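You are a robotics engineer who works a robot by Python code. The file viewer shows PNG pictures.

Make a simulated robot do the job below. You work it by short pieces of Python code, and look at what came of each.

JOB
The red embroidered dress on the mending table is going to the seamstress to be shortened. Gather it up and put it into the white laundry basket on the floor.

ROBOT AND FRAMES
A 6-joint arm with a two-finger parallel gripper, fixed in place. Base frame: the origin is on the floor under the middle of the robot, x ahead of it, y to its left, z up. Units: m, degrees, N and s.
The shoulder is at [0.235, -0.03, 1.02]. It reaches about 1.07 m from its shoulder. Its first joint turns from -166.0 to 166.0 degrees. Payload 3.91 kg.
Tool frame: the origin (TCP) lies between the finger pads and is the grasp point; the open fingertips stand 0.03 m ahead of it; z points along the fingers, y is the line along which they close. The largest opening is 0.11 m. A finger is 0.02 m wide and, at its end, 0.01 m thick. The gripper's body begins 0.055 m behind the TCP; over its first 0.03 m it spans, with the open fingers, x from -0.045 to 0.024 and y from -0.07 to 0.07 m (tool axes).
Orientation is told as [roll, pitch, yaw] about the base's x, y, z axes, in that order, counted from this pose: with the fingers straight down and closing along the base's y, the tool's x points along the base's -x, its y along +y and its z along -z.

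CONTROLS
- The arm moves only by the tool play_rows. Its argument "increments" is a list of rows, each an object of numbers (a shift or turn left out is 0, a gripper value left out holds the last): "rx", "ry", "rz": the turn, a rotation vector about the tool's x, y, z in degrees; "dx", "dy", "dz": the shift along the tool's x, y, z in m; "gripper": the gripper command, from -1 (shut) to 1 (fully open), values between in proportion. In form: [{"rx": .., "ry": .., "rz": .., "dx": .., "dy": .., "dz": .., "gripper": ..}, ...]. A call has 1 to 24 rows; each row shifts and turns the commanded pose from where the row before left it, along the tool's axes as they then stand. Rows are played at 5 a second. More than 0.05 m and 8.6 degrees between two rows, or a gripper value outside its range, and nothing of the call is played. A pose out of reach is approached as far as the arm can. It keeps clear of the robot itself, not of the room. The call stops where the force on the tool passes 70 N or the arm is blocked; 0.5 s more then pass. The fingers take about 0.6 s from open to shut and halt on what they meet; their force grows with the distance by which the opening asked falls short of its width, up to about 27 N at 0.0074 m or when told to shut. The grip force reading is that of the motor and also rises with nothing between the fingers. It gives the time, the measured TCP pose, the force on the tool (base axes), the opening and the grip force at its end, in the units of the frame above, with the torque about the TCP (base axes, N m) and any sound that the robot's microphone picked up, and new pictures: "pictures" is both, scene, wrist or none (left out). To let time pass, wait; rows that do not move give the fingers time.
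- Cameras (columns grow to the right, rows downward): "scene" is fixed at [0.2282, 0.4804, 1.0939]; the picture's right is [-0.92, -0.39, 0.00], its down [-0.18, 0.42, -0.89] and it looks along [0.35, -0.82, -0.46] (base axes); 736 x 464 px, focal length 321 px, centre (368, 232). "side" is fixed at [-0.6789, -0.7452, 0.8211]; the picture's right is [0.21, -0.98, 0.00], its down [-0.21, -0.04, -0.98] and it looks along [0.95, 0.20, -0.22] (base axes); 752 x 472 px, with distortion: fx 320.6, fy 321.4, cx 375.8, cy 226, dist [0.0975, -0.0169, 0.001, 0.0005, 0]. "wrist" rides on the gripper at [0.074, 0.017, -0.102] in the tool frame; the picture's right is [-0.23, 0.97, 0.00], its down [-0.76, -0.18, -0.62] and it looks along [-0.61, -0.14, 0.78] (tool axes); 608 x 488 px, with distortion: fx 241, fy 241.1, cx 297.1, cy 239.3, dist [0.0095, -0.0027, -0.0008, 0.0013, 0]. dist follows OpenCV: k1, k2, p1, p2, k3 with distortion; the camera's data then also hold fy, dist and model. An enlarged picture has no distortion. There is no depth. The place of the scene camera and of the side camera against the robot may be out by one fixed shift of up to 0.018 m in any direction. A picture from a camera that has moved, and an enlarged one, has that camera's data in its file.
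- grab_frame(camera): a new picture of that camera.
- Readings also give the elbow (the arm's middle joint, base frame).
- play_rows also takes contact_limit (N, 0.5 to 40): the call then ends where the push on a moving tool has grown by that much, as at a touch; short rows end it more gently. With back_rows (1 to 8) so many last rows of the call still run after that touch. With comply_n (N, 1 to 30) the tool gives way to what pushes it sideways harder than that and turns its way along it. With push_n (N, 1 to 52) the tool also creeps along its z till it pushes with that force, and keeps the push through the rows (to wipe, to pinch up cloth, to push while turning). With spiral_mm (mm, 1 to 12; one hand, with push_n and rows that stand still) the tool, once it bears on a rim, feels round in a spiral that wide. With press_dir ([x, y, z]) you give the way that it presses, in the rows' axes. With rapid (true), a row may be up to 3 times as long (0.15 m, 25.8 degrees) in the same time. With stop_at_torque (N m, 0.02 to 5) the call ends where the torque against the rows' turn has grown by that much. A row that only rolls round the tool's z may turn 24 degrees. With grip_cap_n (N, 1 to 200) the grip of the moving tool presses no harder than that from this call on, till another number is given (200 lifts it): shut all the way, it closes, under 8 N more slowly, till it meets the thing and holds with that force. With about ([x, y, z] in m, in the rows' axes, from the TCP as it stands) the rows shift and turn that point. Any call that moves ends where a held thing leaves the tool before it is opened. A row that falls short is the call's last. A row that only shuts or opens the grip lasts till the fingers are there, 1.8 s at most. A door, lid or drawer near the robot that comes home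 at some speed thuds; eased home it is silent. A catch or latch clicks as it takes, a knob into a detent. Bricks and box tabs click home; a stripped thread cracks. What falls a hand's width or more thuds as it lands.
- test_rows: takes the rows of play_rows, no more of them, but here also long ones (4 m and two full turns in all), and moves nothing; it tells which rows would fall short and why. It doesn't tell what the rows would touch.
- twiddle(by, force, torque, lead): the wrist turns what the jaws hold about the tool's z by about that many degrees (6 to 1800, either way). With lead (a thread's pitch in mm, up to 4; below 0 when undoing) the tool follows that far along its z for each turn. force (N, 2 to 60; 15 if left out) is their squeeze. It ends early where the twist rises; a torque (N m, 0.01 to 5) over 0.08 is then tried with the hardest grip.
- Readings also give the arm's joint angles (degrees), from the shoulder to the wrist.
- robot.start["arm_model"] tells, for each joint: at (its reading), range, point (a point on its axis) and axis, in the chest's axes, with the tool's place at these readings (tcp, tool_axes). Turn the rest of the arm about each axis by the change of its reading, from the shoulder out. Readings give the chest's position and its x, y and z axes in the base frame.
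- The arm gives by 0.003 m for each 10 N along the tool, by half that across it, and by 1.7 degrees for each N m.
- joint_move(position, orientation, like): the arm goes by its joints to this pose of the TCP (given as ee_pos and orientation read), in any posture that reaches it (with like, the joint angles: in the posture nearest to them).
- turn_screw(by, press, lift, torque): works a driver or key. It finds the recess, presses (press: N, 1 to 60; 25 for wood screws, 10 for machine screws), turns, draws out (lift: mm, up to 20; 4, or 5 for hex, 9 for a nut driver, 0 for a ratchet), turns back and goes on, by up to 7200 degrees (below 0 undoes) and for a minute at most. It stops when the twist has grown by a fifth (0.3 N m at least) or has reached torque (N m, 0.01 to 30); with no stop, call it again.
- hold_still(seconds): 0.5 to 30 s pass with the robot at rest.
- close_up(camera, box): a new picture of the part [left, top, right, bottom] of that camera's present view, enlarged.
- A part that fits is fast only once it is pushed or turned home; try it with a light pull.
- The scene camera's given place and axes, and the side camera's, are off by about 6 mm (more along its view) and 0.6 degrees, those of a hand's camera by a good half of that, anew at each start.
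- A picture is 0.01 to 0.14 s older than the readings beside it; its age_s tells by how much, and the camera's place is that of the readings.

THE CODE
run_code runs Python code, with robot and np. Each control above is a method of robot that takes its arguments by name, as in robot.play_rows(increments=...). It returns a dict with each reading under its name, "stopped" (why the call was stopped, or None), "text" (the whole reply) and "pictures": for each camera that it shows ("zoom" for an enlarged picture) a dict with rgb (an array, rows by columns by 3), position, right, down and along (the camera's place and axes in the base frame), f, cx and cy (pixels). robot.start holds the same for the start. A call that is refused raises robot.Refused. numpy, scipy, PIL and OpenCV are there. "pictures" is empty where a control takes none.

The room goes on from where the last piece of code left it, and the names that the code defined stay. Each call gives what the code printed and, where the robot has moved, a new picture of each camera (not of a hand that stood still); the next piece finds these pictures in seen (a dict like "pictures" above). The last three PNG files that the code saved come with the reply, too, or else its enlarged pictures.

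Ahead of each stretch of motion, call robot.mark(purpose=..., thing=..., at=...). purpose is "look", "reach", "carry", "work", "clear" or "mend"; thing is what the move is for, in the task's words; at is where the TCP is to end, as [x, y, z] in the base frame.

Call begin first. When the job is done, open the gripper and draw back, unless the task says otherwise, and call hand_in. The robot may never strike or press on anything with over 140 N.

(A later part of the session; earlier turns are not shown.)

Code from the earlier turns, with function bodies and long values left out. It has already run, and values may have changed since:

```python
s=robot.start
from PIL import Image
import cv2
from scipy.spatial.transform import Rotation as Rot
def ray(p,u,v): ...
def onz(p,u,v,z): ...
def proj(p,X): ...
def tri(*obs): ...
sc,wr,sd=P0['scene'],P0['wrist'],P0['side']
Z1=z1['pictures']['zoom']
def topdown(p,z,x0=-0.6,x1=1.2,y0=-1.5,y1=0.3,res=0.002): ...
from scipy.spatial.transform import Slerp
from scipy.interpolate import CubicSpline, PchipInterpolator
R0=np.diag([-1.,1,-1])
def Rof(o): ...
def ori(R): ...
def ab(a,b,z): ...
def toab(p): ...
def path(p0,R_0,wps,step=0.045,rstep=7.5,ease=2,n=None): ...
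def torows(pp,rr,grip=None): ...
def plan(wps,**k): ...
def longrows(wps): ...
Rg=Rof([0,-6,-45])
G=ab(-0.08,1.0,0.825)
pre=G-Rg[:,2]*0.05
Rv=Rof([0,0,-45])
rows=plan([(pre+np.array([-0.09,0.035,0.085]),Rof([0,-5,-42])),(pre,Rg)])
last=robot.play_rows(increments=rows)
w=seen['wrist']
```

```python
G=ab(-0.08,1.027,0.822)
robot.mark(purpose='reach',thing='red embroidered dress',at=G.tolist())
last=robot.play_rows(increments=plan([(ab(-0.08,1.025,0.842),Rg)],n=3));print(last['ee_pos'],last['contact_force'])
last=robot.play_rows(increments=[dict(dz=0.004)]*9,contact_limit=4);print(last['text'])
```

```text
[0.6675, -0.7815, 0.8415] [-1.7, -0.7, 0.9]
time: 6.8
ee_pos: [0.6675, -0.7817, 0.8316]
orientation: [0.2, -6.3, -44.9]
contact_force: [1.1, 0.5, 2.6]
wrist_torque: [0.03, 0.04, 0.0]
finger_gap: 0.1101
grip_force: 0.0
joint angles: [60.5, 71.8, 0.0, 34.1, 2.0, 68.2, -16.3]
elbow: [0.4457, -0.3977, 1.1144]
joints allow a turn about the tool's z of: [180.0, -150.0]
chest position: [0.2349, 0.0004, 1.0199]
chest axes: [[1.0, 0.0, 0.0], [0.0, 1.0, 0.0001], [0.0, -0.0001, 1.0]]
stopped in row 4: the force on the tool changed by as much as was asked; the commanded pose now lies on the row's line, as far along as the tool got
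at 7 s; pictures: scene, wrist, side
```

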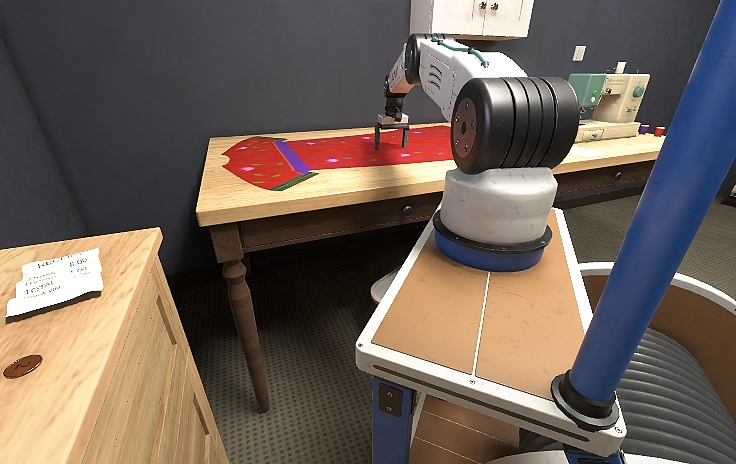

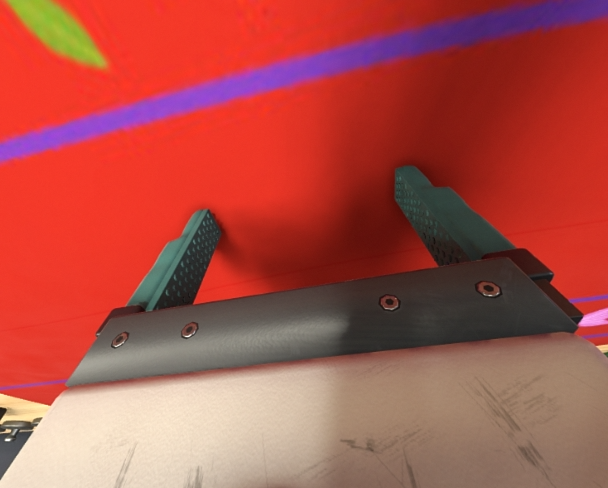

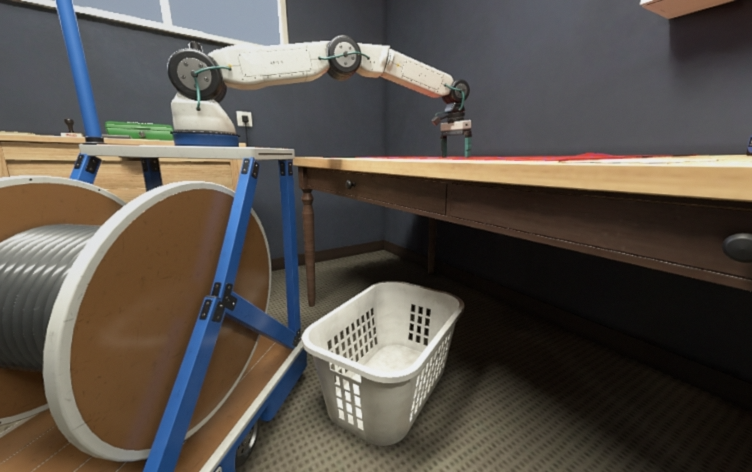

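```python
robot.mark(purpose='reach',thing='red embroidered dress',at=[0.6677,-0.7819,0.829])
last=robot.play_rows(increments=[dict(gripper=1)]*3+[dict(gripper=-1)]*3,push_n=8);print(last['text'])
robot.close_up(camera='scene',box=[340,105,450,175])
robot.close_up(camera='side',box=[395,105,520,180])
```

```text
time: 12.9
ee_pos: [0.6696, -0.7819, 0.8334]
orientation: [0.1, -6.7, -45.4]
contact_force: [1.2, 0.6, 8.0]
mean force: [0.28, 0.63, 7.7]
wrist_torque: [0.08, 0.01, -0.01]
finger_gap: 0.0063
grip_force: 2.6
joint angles: [60.5, 71.8, 0.0, 34.2, 1.9, 67.7, -15.8]
elbow: [0.4441, -0.3987, 1.1151]
joints allow a turn about the tool's z of: [180.0, -150.0]
chest position: [0.2347, 0.0006, 1.0199]
chest axes: [[1.0, 0.0, 0.0001], [0.0, 1.0, -0.0001], [-0.0001, 0.0001, 1.0]]
at 13 s; pictures: scene, wrist, side, 020_zoom.png, 021_zoom.png
```

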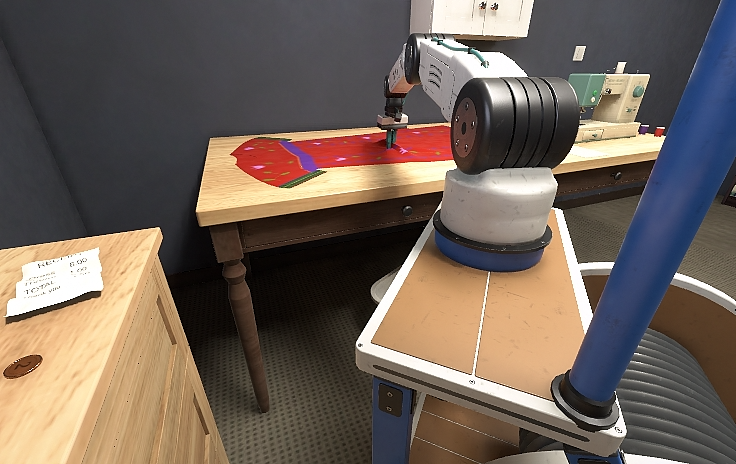

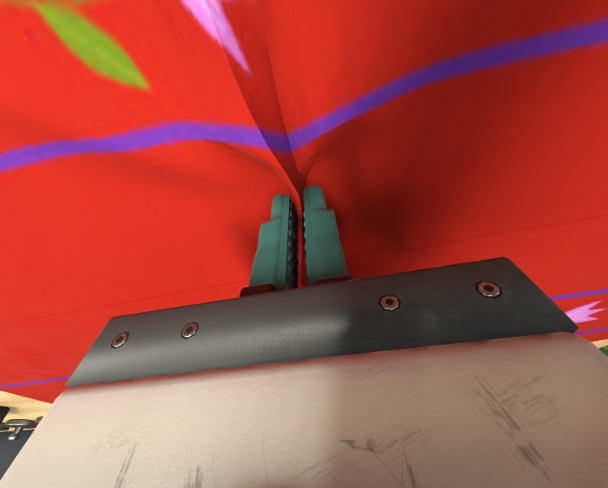

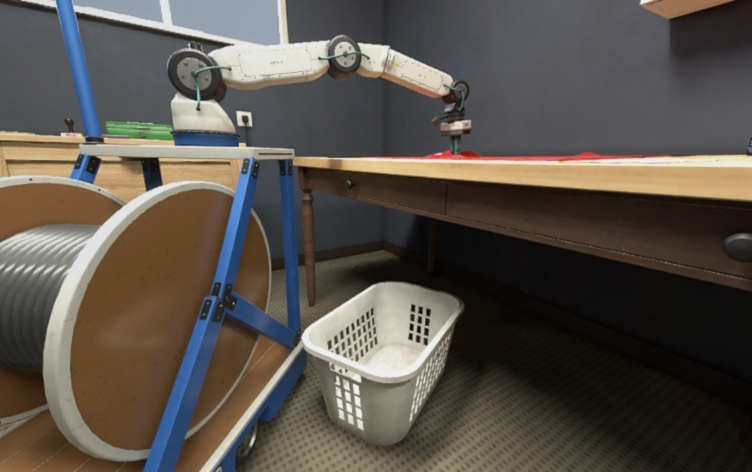

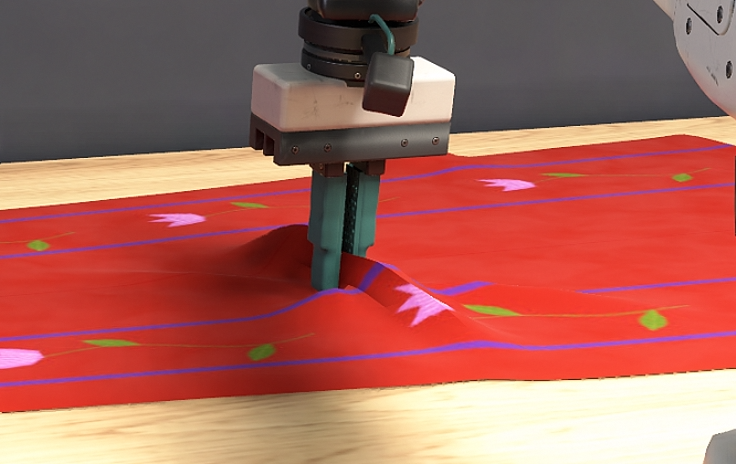

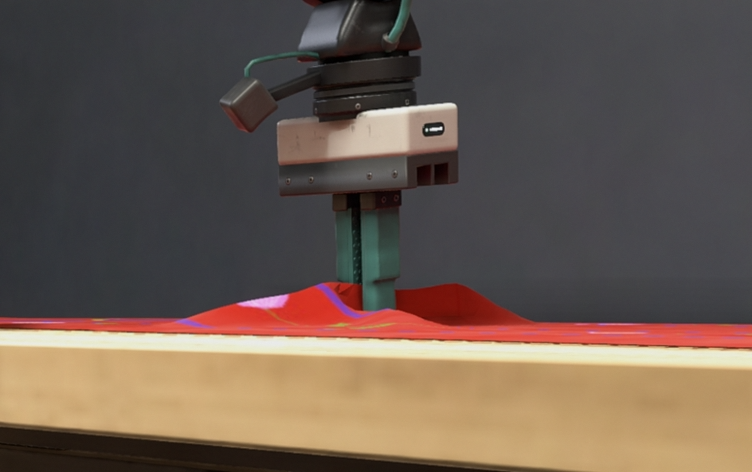

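```python
wps=[(ab(-0.082,1.02,0.95),Rof([0,-9,-45])),(ab(-0.095,0.97,1.25),Rof([0,-20,-45])),(ab(-0.125,0.85,1.54),Rof([0,-32,-45]))]
rows=plan(wps,step=0.04);print(len(rows));print(robot.test_rows(increments=rows)['text'])
print(robot.test_rows(increments=longrows(wps+[(ab(-0.17,0.68,1.6),Rof([0,-32,-45])),(ab(-0.21,0.52,1.55),Rof([0,-25,-45])),(ab(-0.21,0.52,1.1),Rv)]))['text'])
r=robot.grab_frame(camera='wrist');print(r['text'])
```

```text
21
would fall short: row 13, 14, 15, 16, 17, 18, 19, 20 (row 13: the arm is stretched; short by 0.039 m and 1.0 degrees; no clear posture reaches the last pose from here)
would fall short: row 3, 4, 5 (row 3: the arm is stretched; short by 0.282 m and 10.0 degrees; another posture of the arm reaches the last pose)
taken
at 13 s; pictures: scene, wrist, side
```

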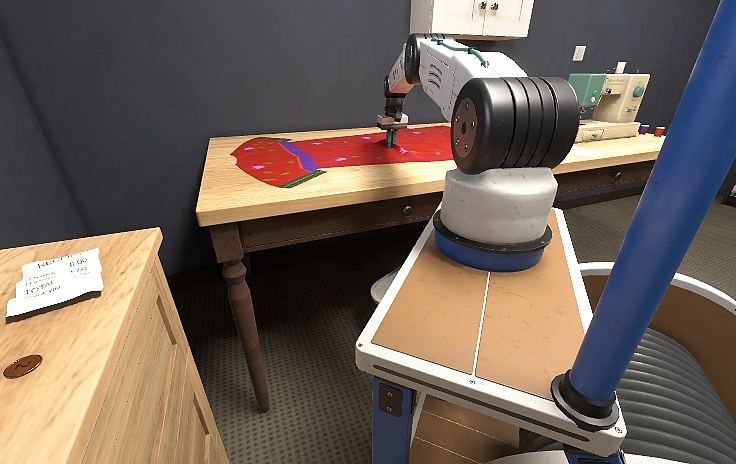

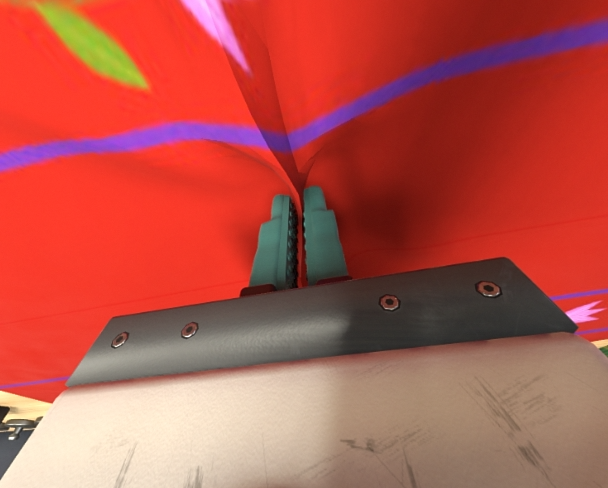

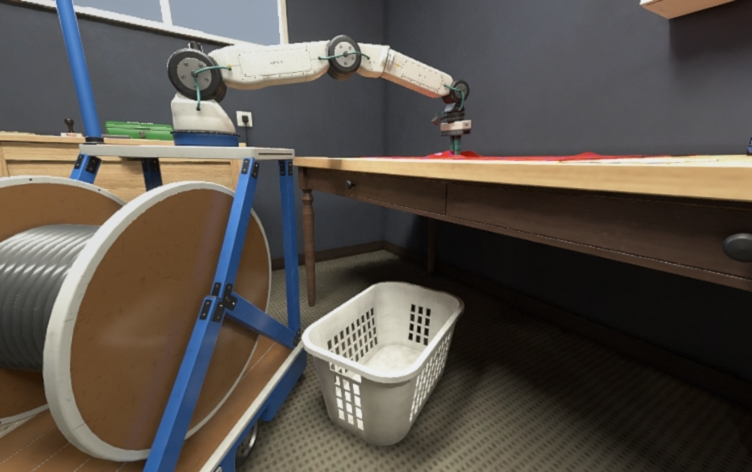

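```python
from scipy.optimize import least_squares
am=s['arm_model'];CH=np.array(s['chest position'])
def fk(q):
    R=np.eye(3);t=np.zeros(3);pts=[]
    for i in range(7):
        p=np.array(am['point'][i]);a=np.array(am['axis'][i])
        pts.append(R@p+t+CH)
        Ri=Rot.from_rotvec(a*np.radians(q[i]-am['at'][i])).as_matrix()
        t=t+R@(p-Ri@p);R=R@Ri
    return R@np.array(am['tcp'])+t+CH,R@np.array(am['tool_axes']).T,np.array(pts)
idx=[0,1,3,4,5,6]
def ik(p,R,q0):
    def full(x):
        q=np.zeros(7);q[idx]=x;return q
    def f(x):
        a,b,_=fk(full(x));return np.r_[a-p,0.3*Rot.from_matrix(b@R.T).as_rotvec()]
    rg=np.array(am['range'])[idx]
    r=least_squares(f,np.clip(np.array(q0)[idx],rg[:,0]+.01,rg[:,1]-.01),bounds=(rg[:,0],rg[:,1]))
    return full(r.x),np.linalg.norm(r.fun)
def chk(wps):
    q=last['joint angles']
    for p,R in wps:
        q,e=ik(p,R,q);print(toab(p).round(3),q.round(0),round(e,4),'wd',np.linalg.norm(p-0.205*R[:,2]-[0.235,-0.03,1.02]).round(3))
print(fk(last['joint angles'])[0])
wps=[(ab(-0.082,1.015,0.95),Rof([0,-11,-45])),(ab(-0.095,0.945,1.22),Rof([0,-23,-45])),(ab(-0.135,0.77,1.50),Rof([0,-36,-45]))]
chk(wps+[(ab(-0.17,0.65,1.56),Rof([0,-36,-45])),(ab(-0.21,0.52,1.5),Rof([0,-25,-45])),(ab(-0.21,0.52,1.1),Rv),(ab(-0.21,0.5,0.7),Rv),(ab(-0.21,0.5,0.45),Rv)])
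rows=plan(wps,step=0.04);print(len(rows));print(robot.test_rows(increments=rows)['text'])
```

```text
[ 0.66810214 -0.78256296  0.83282755]
[-0.082  1.015  0.95 ] [ 61.  60.   0.  43.   3.  67. -17.] 0.0 wd 0.831
[-0.095  0.945  1.22 ] [ 65.  37.   0.  49.   8.  72. -20.] 0.0 wd 0.817
[-0.135  0.77   1.5  ] [ 76.  22.   0.  37.  18.  90. -26.] 0.0 wd 0.842
[-0.17  0.65  1.56] [ 88.  16.   0.  35.  24. 100. -32.] 0.0 wd 0.845
[-0.21  0.52  1.5 ] [100.   4.   0.  57.  21. 103. -48.] 0.0 wd 0.794
[-0.21  0.52  1.1 ] [ 92.   5.   0. 109.  -0.  66. -47.] 0.0 wd 0.564
[-0.21  0.5   0.7 ] [ 94.  42.   0. 122.  -0.  15. -49.] 0.0 wd 0.487
[-0.21  0.5   0.45] [ 94.  76.   0. 103.  -0.   1. -48.] 0.0 wd 0.597
21
every row is in reach
at 13 s; pictures: scene, wrist, side
```

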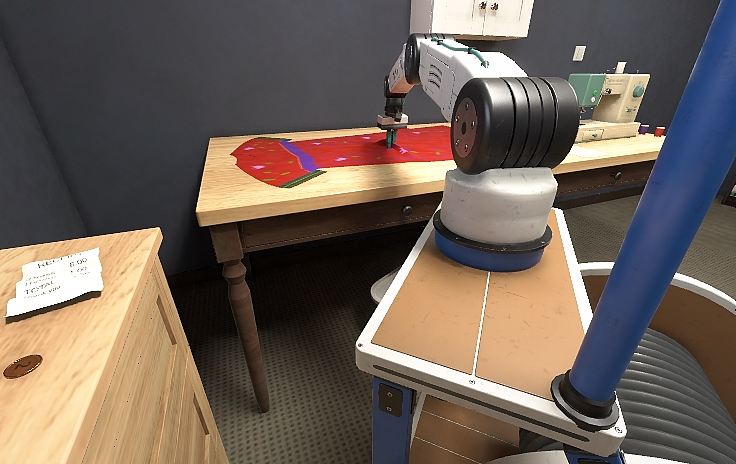

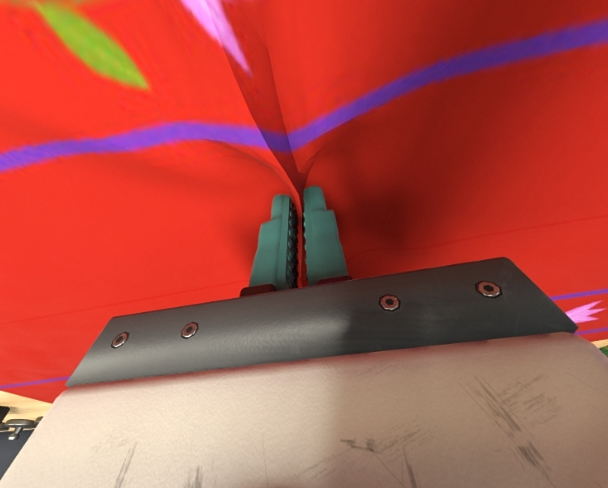

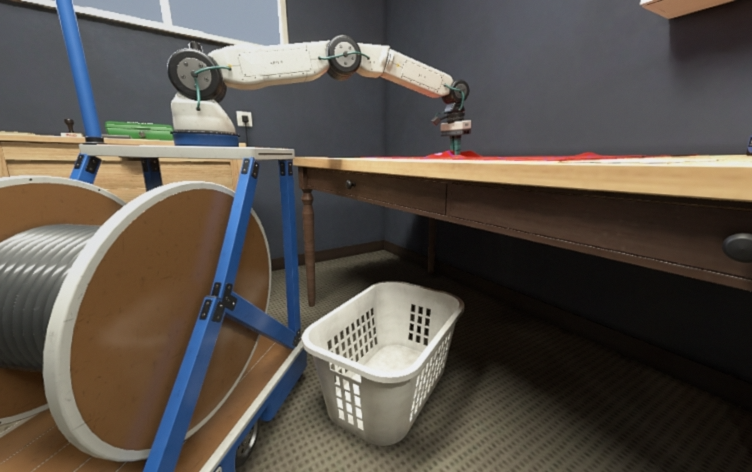

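```python
robot.mark(purpose='carry',thing='red embroidered dress',at=wps[-1][0].tolist())
last=robot.play_rows(increments=rows);print(last['text'])
```

```text
time: 17.6
ee_pos: [0.4503, -0.6443, 1.497]
orientation: [0.0, -35.5, -44.7]
contact_force: [-0.2, 0.5, -3.9]
wrist_torque: [0.06, 0.09, 0.0]
finger_gap: 0.0025
grip_force: 26.8
joint angles: [76.1, 22.5, 0.0, 35.5, 17.6, 90.6, -26.3]
elbow: [0.283, -0.2261, 1.4024]
joints allow a turn about the tool's z of: [190.0, -140.0]
chest position: [0.2349, 0.0004, 1.0199]
chest axes: [[1.0, 0.0, -0.0001], [0.0, 1.0, 0.0001], [0.0001, -0.0001, 1.0]]
at 18 s; pictures: scene, wrist, side
```

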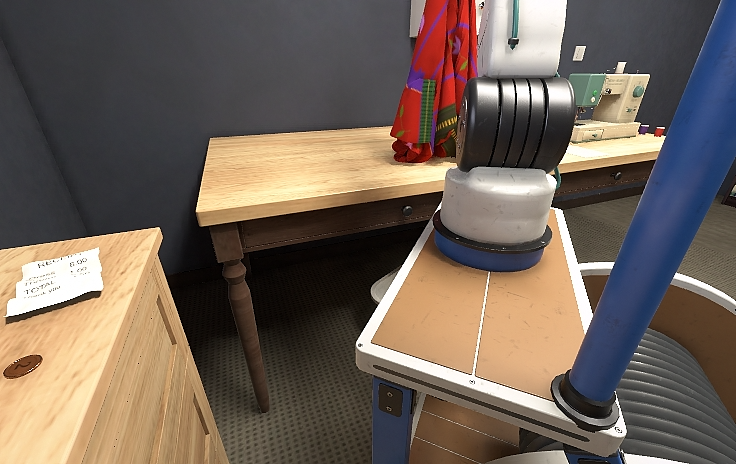

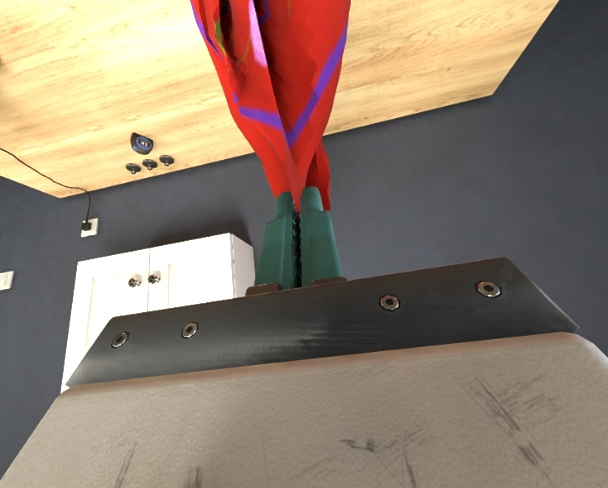

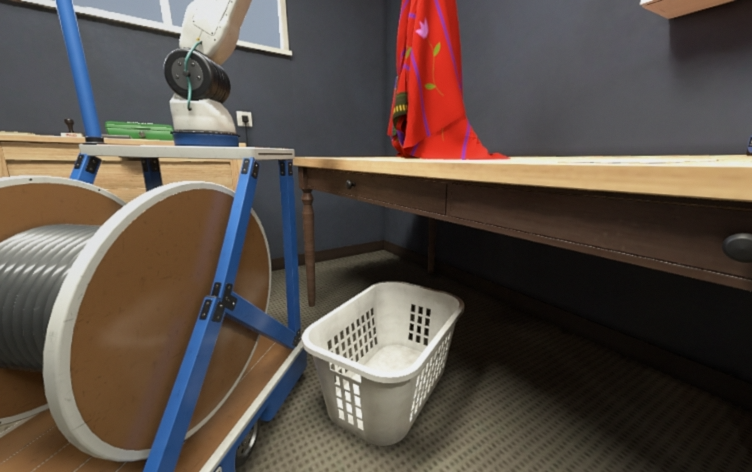

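```python
wps=[(ab(-0.175,0.62,1.58),Rof([0,-40,-47])),(ab(-0.215,0.47,1.55),Rof([0,-30,-50])),(ab(-0.22,0.47,1.36),Rof([0,-12,-47])),(ab(-0.215,0.54,1.17),Rof([0,0,-45]))]
chk(wps)
rows=plan(wps,step=0.04);print(len(rows));t=robot.test_rows(increments=rows)['text'];print(t)
if t.startswith('every'):
    robot.mark(purpose='carry',thing='red embroidered dress',at=wps[-1][0].tolist())
    last=robot.play_rows(increments=rows);print(last['text'])
    robot.close_up(camera='side',box=[230,120,530,450])
```

```text
[-0.175  0.62   1.58 ] [ 91.  12.   0.  38.  27.  98. -33.] 0.0 wd 0.839
[-0.215  0.47   1.55 ] [108.   3.   0.  52.  26. 106. -46.] 0.0 wd 0.81
[-0.22  0.47  1.36] [102.  -3.   0.  84.  10.  92. -54.] 0.0 wd 0.694
[-0.215  0.54   1.17 ] [ 91.   5.   0. 100.  -0.  75. -46.] 0.0 wd 0.616
21
every row is in reach
time: 25.4
ee_pos: [0.2309, -0.5355, 1.1686]
orientation: [0.1, -0.5, -45.0]
contact_force: [-0.1, -1.1, -3.6]
wrist_torque: [-0.03, 0.0, 0.02]
finger_gap: 0.0027
grip_force: 27.0
joint angles: [90.7, 4.9, 0.0, 100.0, 0.4, 74.8, -45.9]
elbow: [0.2337, -0.1074, 1.4459]
joints allow a turn about the tool's z of: [210.0, -120.0]
chest position: [0.2349, 0.0004, 1.0199]
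chest axes: [[1.0, 0.0, -0.0001], [0.0, 1.0, 0.0001], [0.0001, -0.0001, 1.0]]
at 26 s; pictures: scene, wrist, side, 033_zoom.png
```

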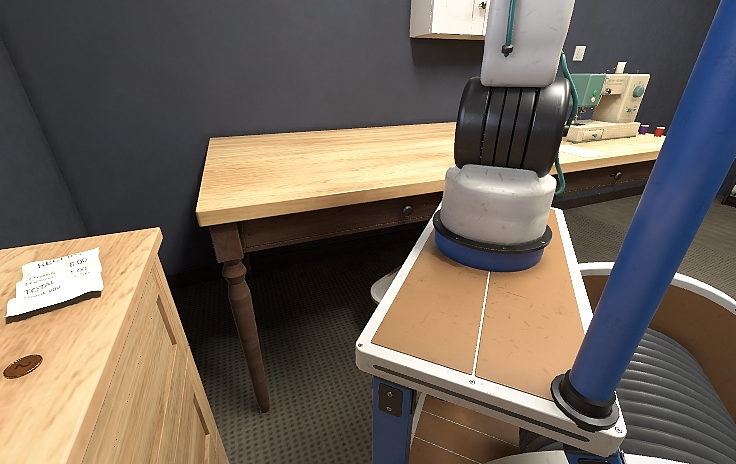

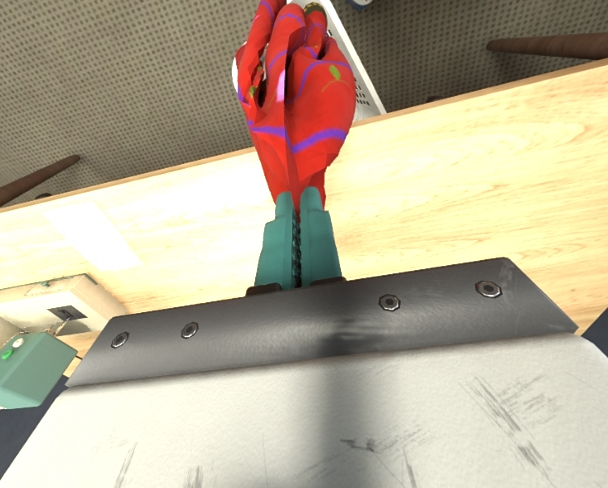

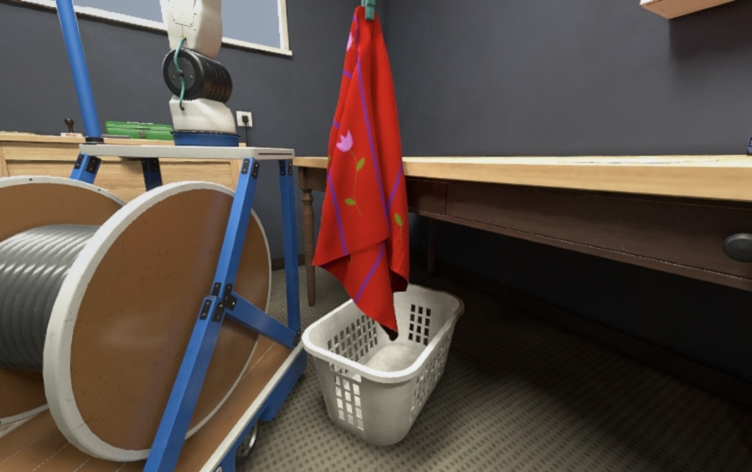

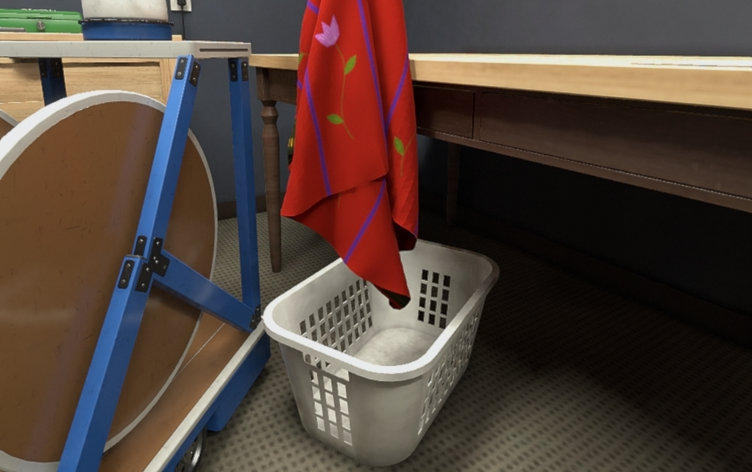

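```python
w=seen['wrist'];sd=seen['side']
BC=np.array([0.348,-0.583]);BU=np.array([0.94,-0.342]);BV=np.array([0.342,0.94])
def uvb(p): return np.array([(p[:2]-BC)@BU,(p[:2]-BC)@BV,p[2]]).round(3)
def rim(hl=0.267,hw=0.165,r=0.075,z=0.272):
    pts=[]
    for k,(su,sv) in enumerate([(1,1),(-1,1),(-1,-1),(1,-1)]):
        for t in np.linspace(0,90,6)+90*k:
            q=BC+BU*(su*(hl-r)+r*np.cos(np.radians(t)))+BV*(sv*(hw-r)+r*np.sin(np.radians(t)));pts.append([*q,z])
    return np.array(pts)
def draw(p,name,zs=(0.272,),k=2):
    im=cv2.resize(p['rgb'],None,fx=k,fy=k,interpolation=cv2.INTER_CUBIC)
    for z,c in zip(zs,[(0,255,0),(0,200,255),(255,255,0)]):
        cv2.polylines(im,[(proj(p,rim(z=z))*k).astype(np.int32)],True,c,1)
    Image.fromarray(im).save(name)
zw=robot.close_up(camera='wrist',box=[200,0,400,160])['pictures']['zoom']
draw(zw,'a.png',(0.272,0.52));draw(sd,'b.png',(0.272,0.52))
X,e=tri((sd,313,264),(w,277,-8));print(X,e,uvb(X))
for uv in [(313,264),(393,339),(405,291),(389,238),(322,210)]:
    o,r=ray(sd,*uv)
    print(uv,[ (uvb(o+r*(x-o[0])/r[0]).tolist()) for x in (0.12,0.22,0.32)])
print([toab(onz(w,*uv,0.798)).round(3) for uv in [(0,207),(250,148),(400,110),(607,59)]])
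print('sleeve',tri((sd,323,210),(w,314,6)))
```

```text
[ 0.10601888 -0.41367696  0.52712473] [0.008469210789681063, 0.008469210789680982] [-0.285  0.076  0.527]
(313, 264) [[-0.277, 0.096, 0.522], [-0.198, 0.171, 0.484], [-0.119, 0.246, 0.447]]
(393, 339) [[-0.2, -0.118, 0.321], [-0.111, -0.07, 0.259], [-0.022, -0.022, 0.196]]
(405, 291) [[-0.189, -0.147, 0.465], [-0.099, -0.103, 0.42], [-0.009, -0.058, 0.375]]
(389, 238) [[-0.204, -0.106, 0.608], [-0.116, -0.056, 0.581], [-0.028, -0.006, 0.554]]
(322, 210) [[-0.266, 0.065, 0.675], [-0.186, 0.137, 0.657], [-0.105, 0.208, 0.638]]
[array([-0.917,  0.594,  0.798]), array([-0.322,  0.598,  0.798]), array([-0.044,  0.597,  0.798]), array([0.268, 0.599, 0.798])]
sleeve (array([ 0.18854352, -0.40886806,  0.66247616]), [0.002116992899832165, 0.002116992899832222])
at 29 s; pictures: a.png, b.png
```

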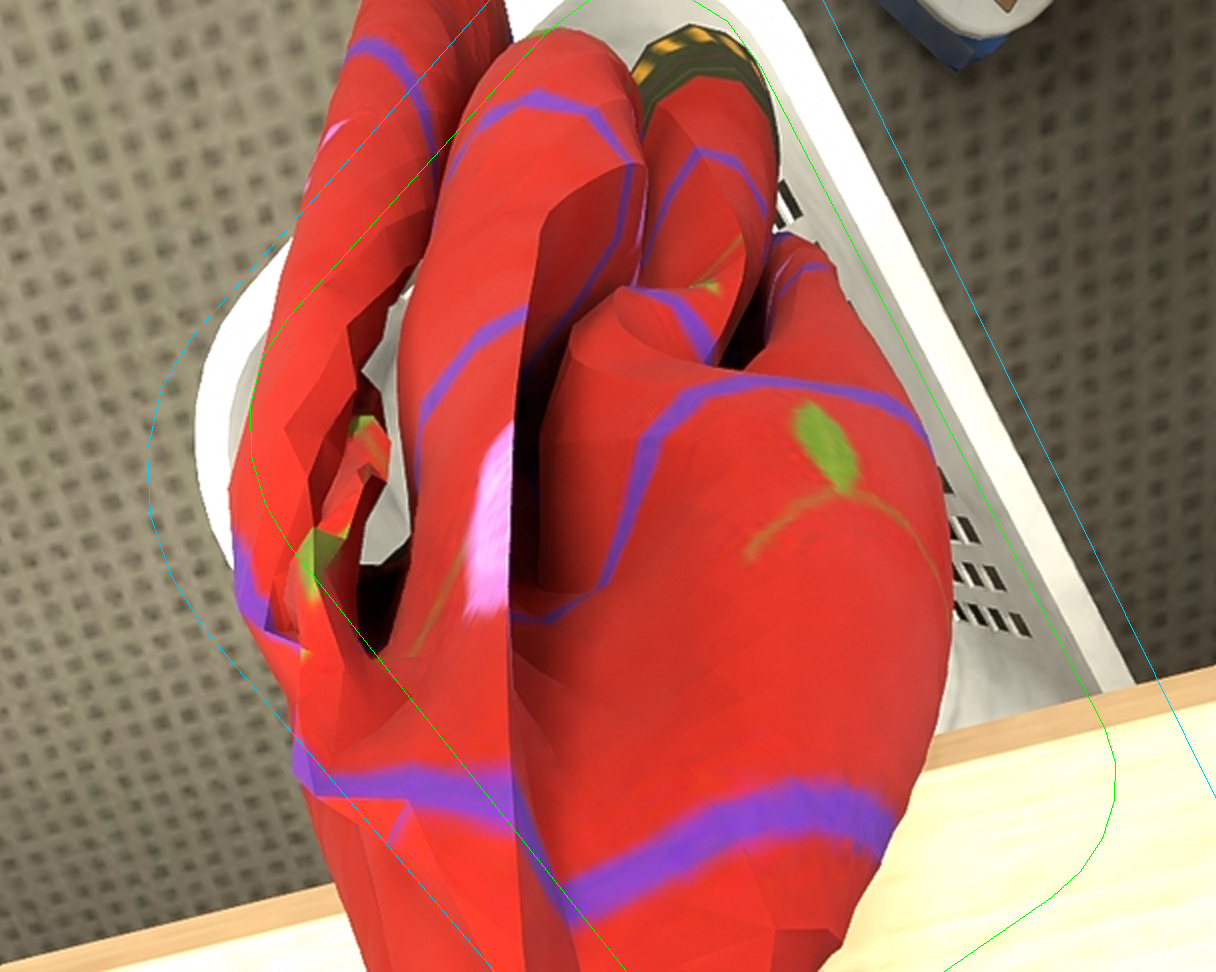

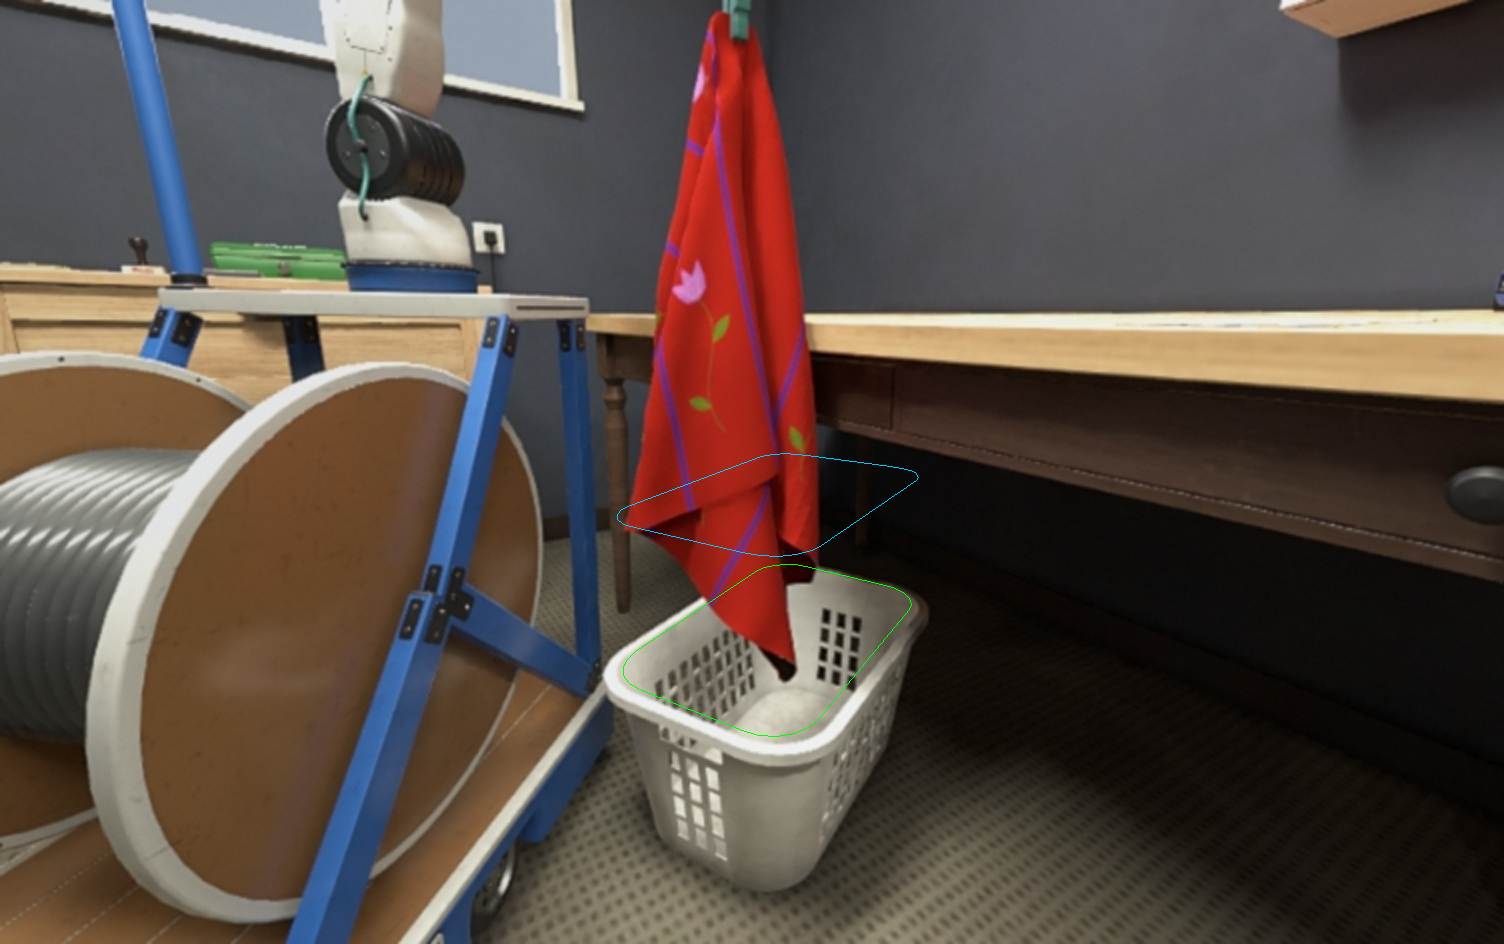

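```python
wps=[(ab(-0.198,0.555,1.10),Rof([0,-8,-48])),(ab(-0.195,0.555,0.965),Rof([0,-24,-52]))]
chk(wps)
rows=plan(wps,step=0.03,rstep=5);print(len(rows));t=robot.test_rows(increments=rows)['text'];print(t)
if t.startswith('every'):
    robot.mark(purpose='carry',thing='red embroidered dress',at=wps[-1][0].tolist())
    last=robot.play_rows(increments=rows);print(last['text'])
    zs=robot.close_up(camera='side',box=[230,120,530,450])['pictures']['zoom']
    draw(zs,'b.png',(0.272,0.32))
```

```text
[-0.198  0.555  1.1  ] [ 90.   4.   0. 110.   6.  59. -45.] 0.0 wd 0.558
[-0.195  0.555  0.965] [ 94.   9.   0. 127.  34.  29. -70.] 0.0 wd 0.455
9
every row is in reach
time: 31.5
ee_pos: [0.2529, -0.53, 0.9656]
orientation: [-0.1, -23.5, -51.6]
contact_force: [-0.5, -0.3, -3.8]
wrist_torque: [0.03, 0.08, 0.02]
finger_gap: 0.0027
grip_force: 27.1
joint angles: [94.5, 9.5, 0.0, 127.1, 33.0, 29.8, -69.8]
elbow: [0.2282, -0.1417, 1.4343]
joints allow a turn about the tool's z of: [240.0, -100.0]
chest position: [0.2349, 0.0003, 1.0199]
chest axes: [[1.0, 0.0, -0.0001], [0.0, 1.0, 0.0002], [0.0001, -0.0002, 1.0]]
at 32 s; pictures: scene, wrist, side, b.png
```

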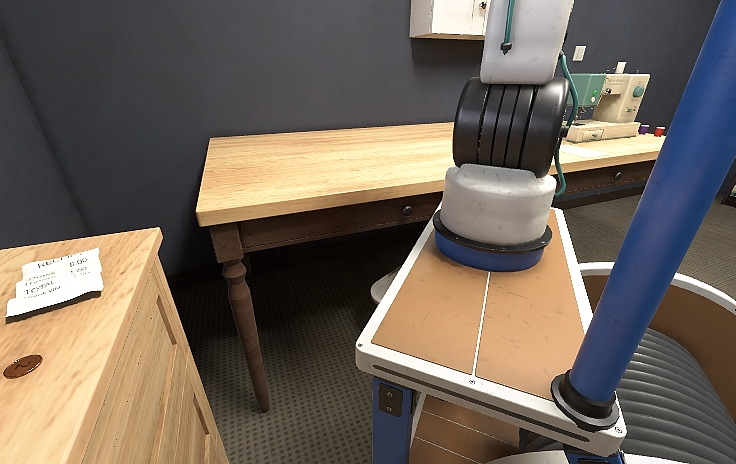

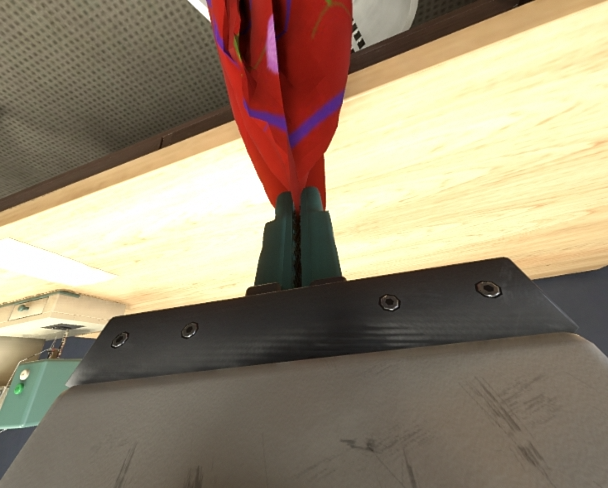

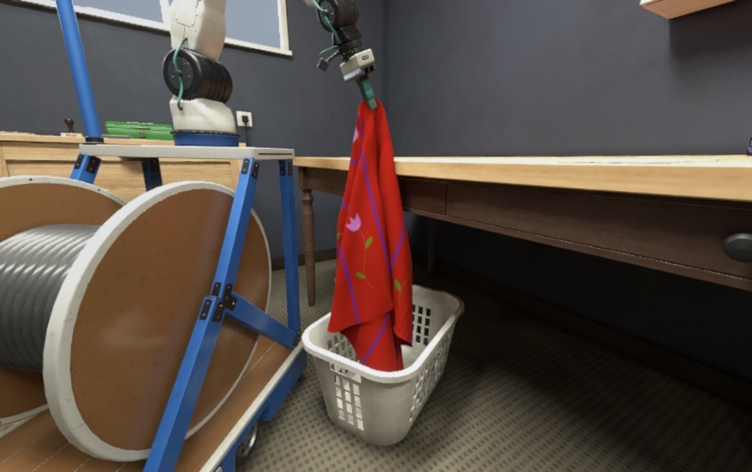

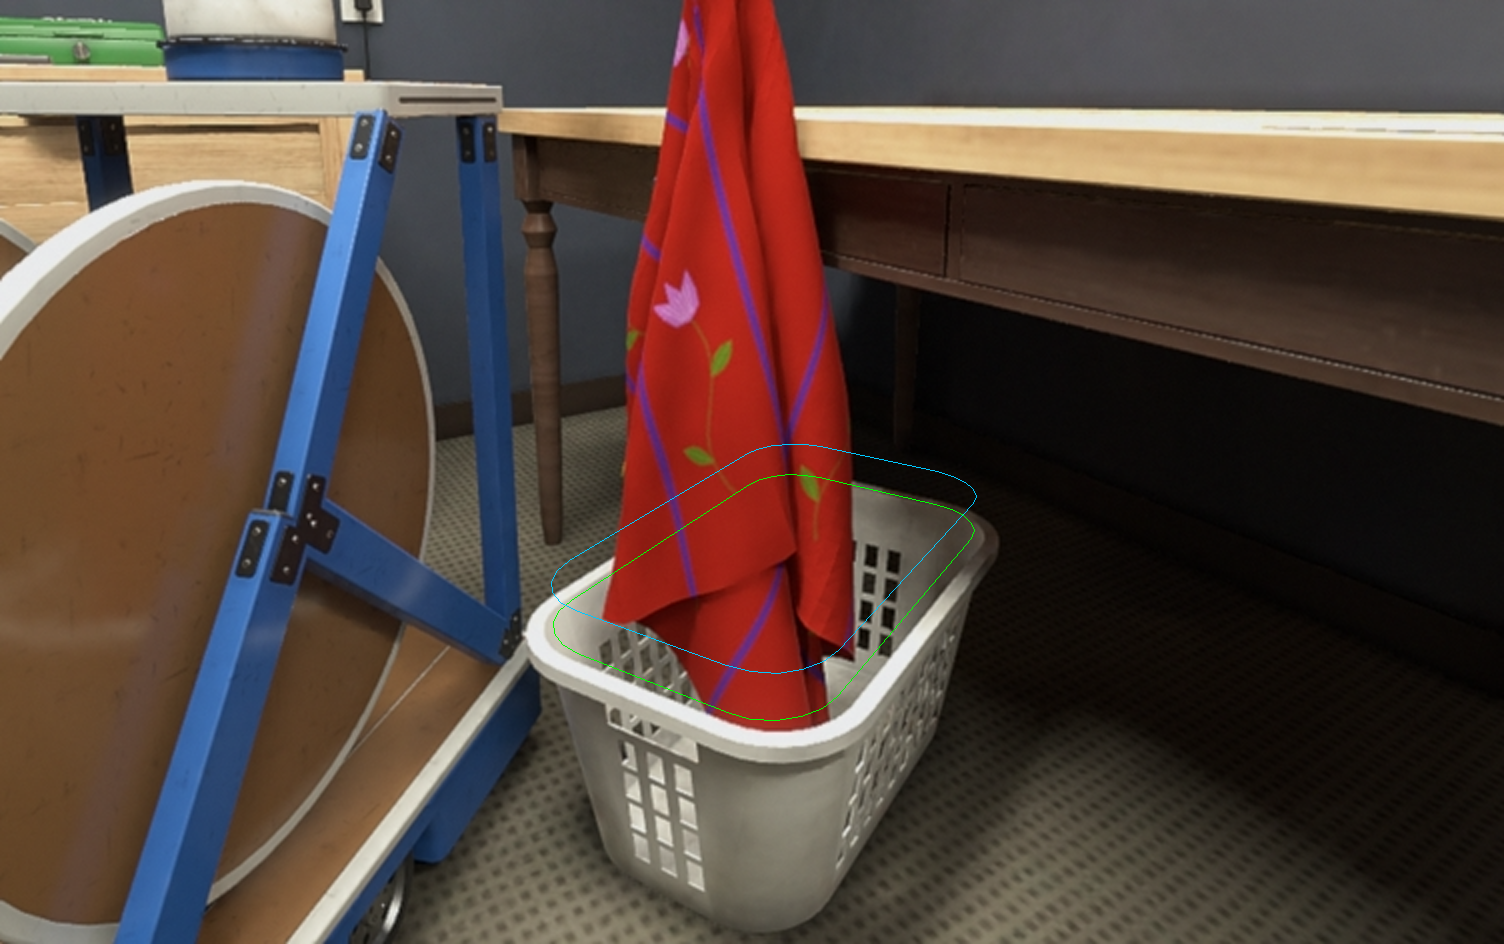

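```python
wps=[(ab(-0.205,0.572,0.945),Rof([0,-27,-63])),(ab(-0.208,0.572,0.875),Rof([0,-29,-68]))]
chk(wps)
rows=plan(wps,step=0.02,rstep=4,ease=1);print(len(rows));t=robot.test_rows(increments=rows)['text'];print(t)
if t.startswith('every'):
    robot.mark(purpose='carry',thing='red embroidered dress',at=wps[-1][0].tolist())
    last=robot.play_rows(increments=rows);print(last['text'])
    zs=robot.close_up(camera='side',box=[230,120,530,450])['pictures']['zoom']
    draw(zs,'b.png',(0.272,))
    zs=robot.close_up(camera='side',box=[250,0,450,170])['pictures']['zoom']
    Image.fromarray(zs['rgb']).save('c.png')
```

```text
[-0.205  0.572  0.945] [ 92.  12.   0. 128.  40.  20. -65.] 0.0 wd 0.45
[-0.208  0.572  0.875] [  92.   20.    0.  131.   79.   12. -100.] 0.0 wd 0.431
8
every row is in reach
time: 36.4
ee_pos: [0.2567, -0.552, 0.8752]
orientation: [-0.2, -29.1, -68.1]
contact_force: [-0.3, 0.6, -4.4]
wrist_torque: [0.1, 0.01, 0.04]
finger_gap: 0.0026
grip_force: 27.3
joint angles: [92.0, 19.8, 0.0, 131.1, 80.0, 11.4, -100.9]
elbow: [0.2324, -0.2136, 1.4107]
joints allow a turn about the tool's z of: [270.0, -70.0]
chest position: [0.2349, 0.0003, 1.0199]
chest axes: [[1.0, 0.0, -0.0001], [0.0, 1.0, 0.0002], [0.0001, -0.0002, 1.0]]
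at 38 s; pictures: scene, wrist, side, b.png, c.png
```

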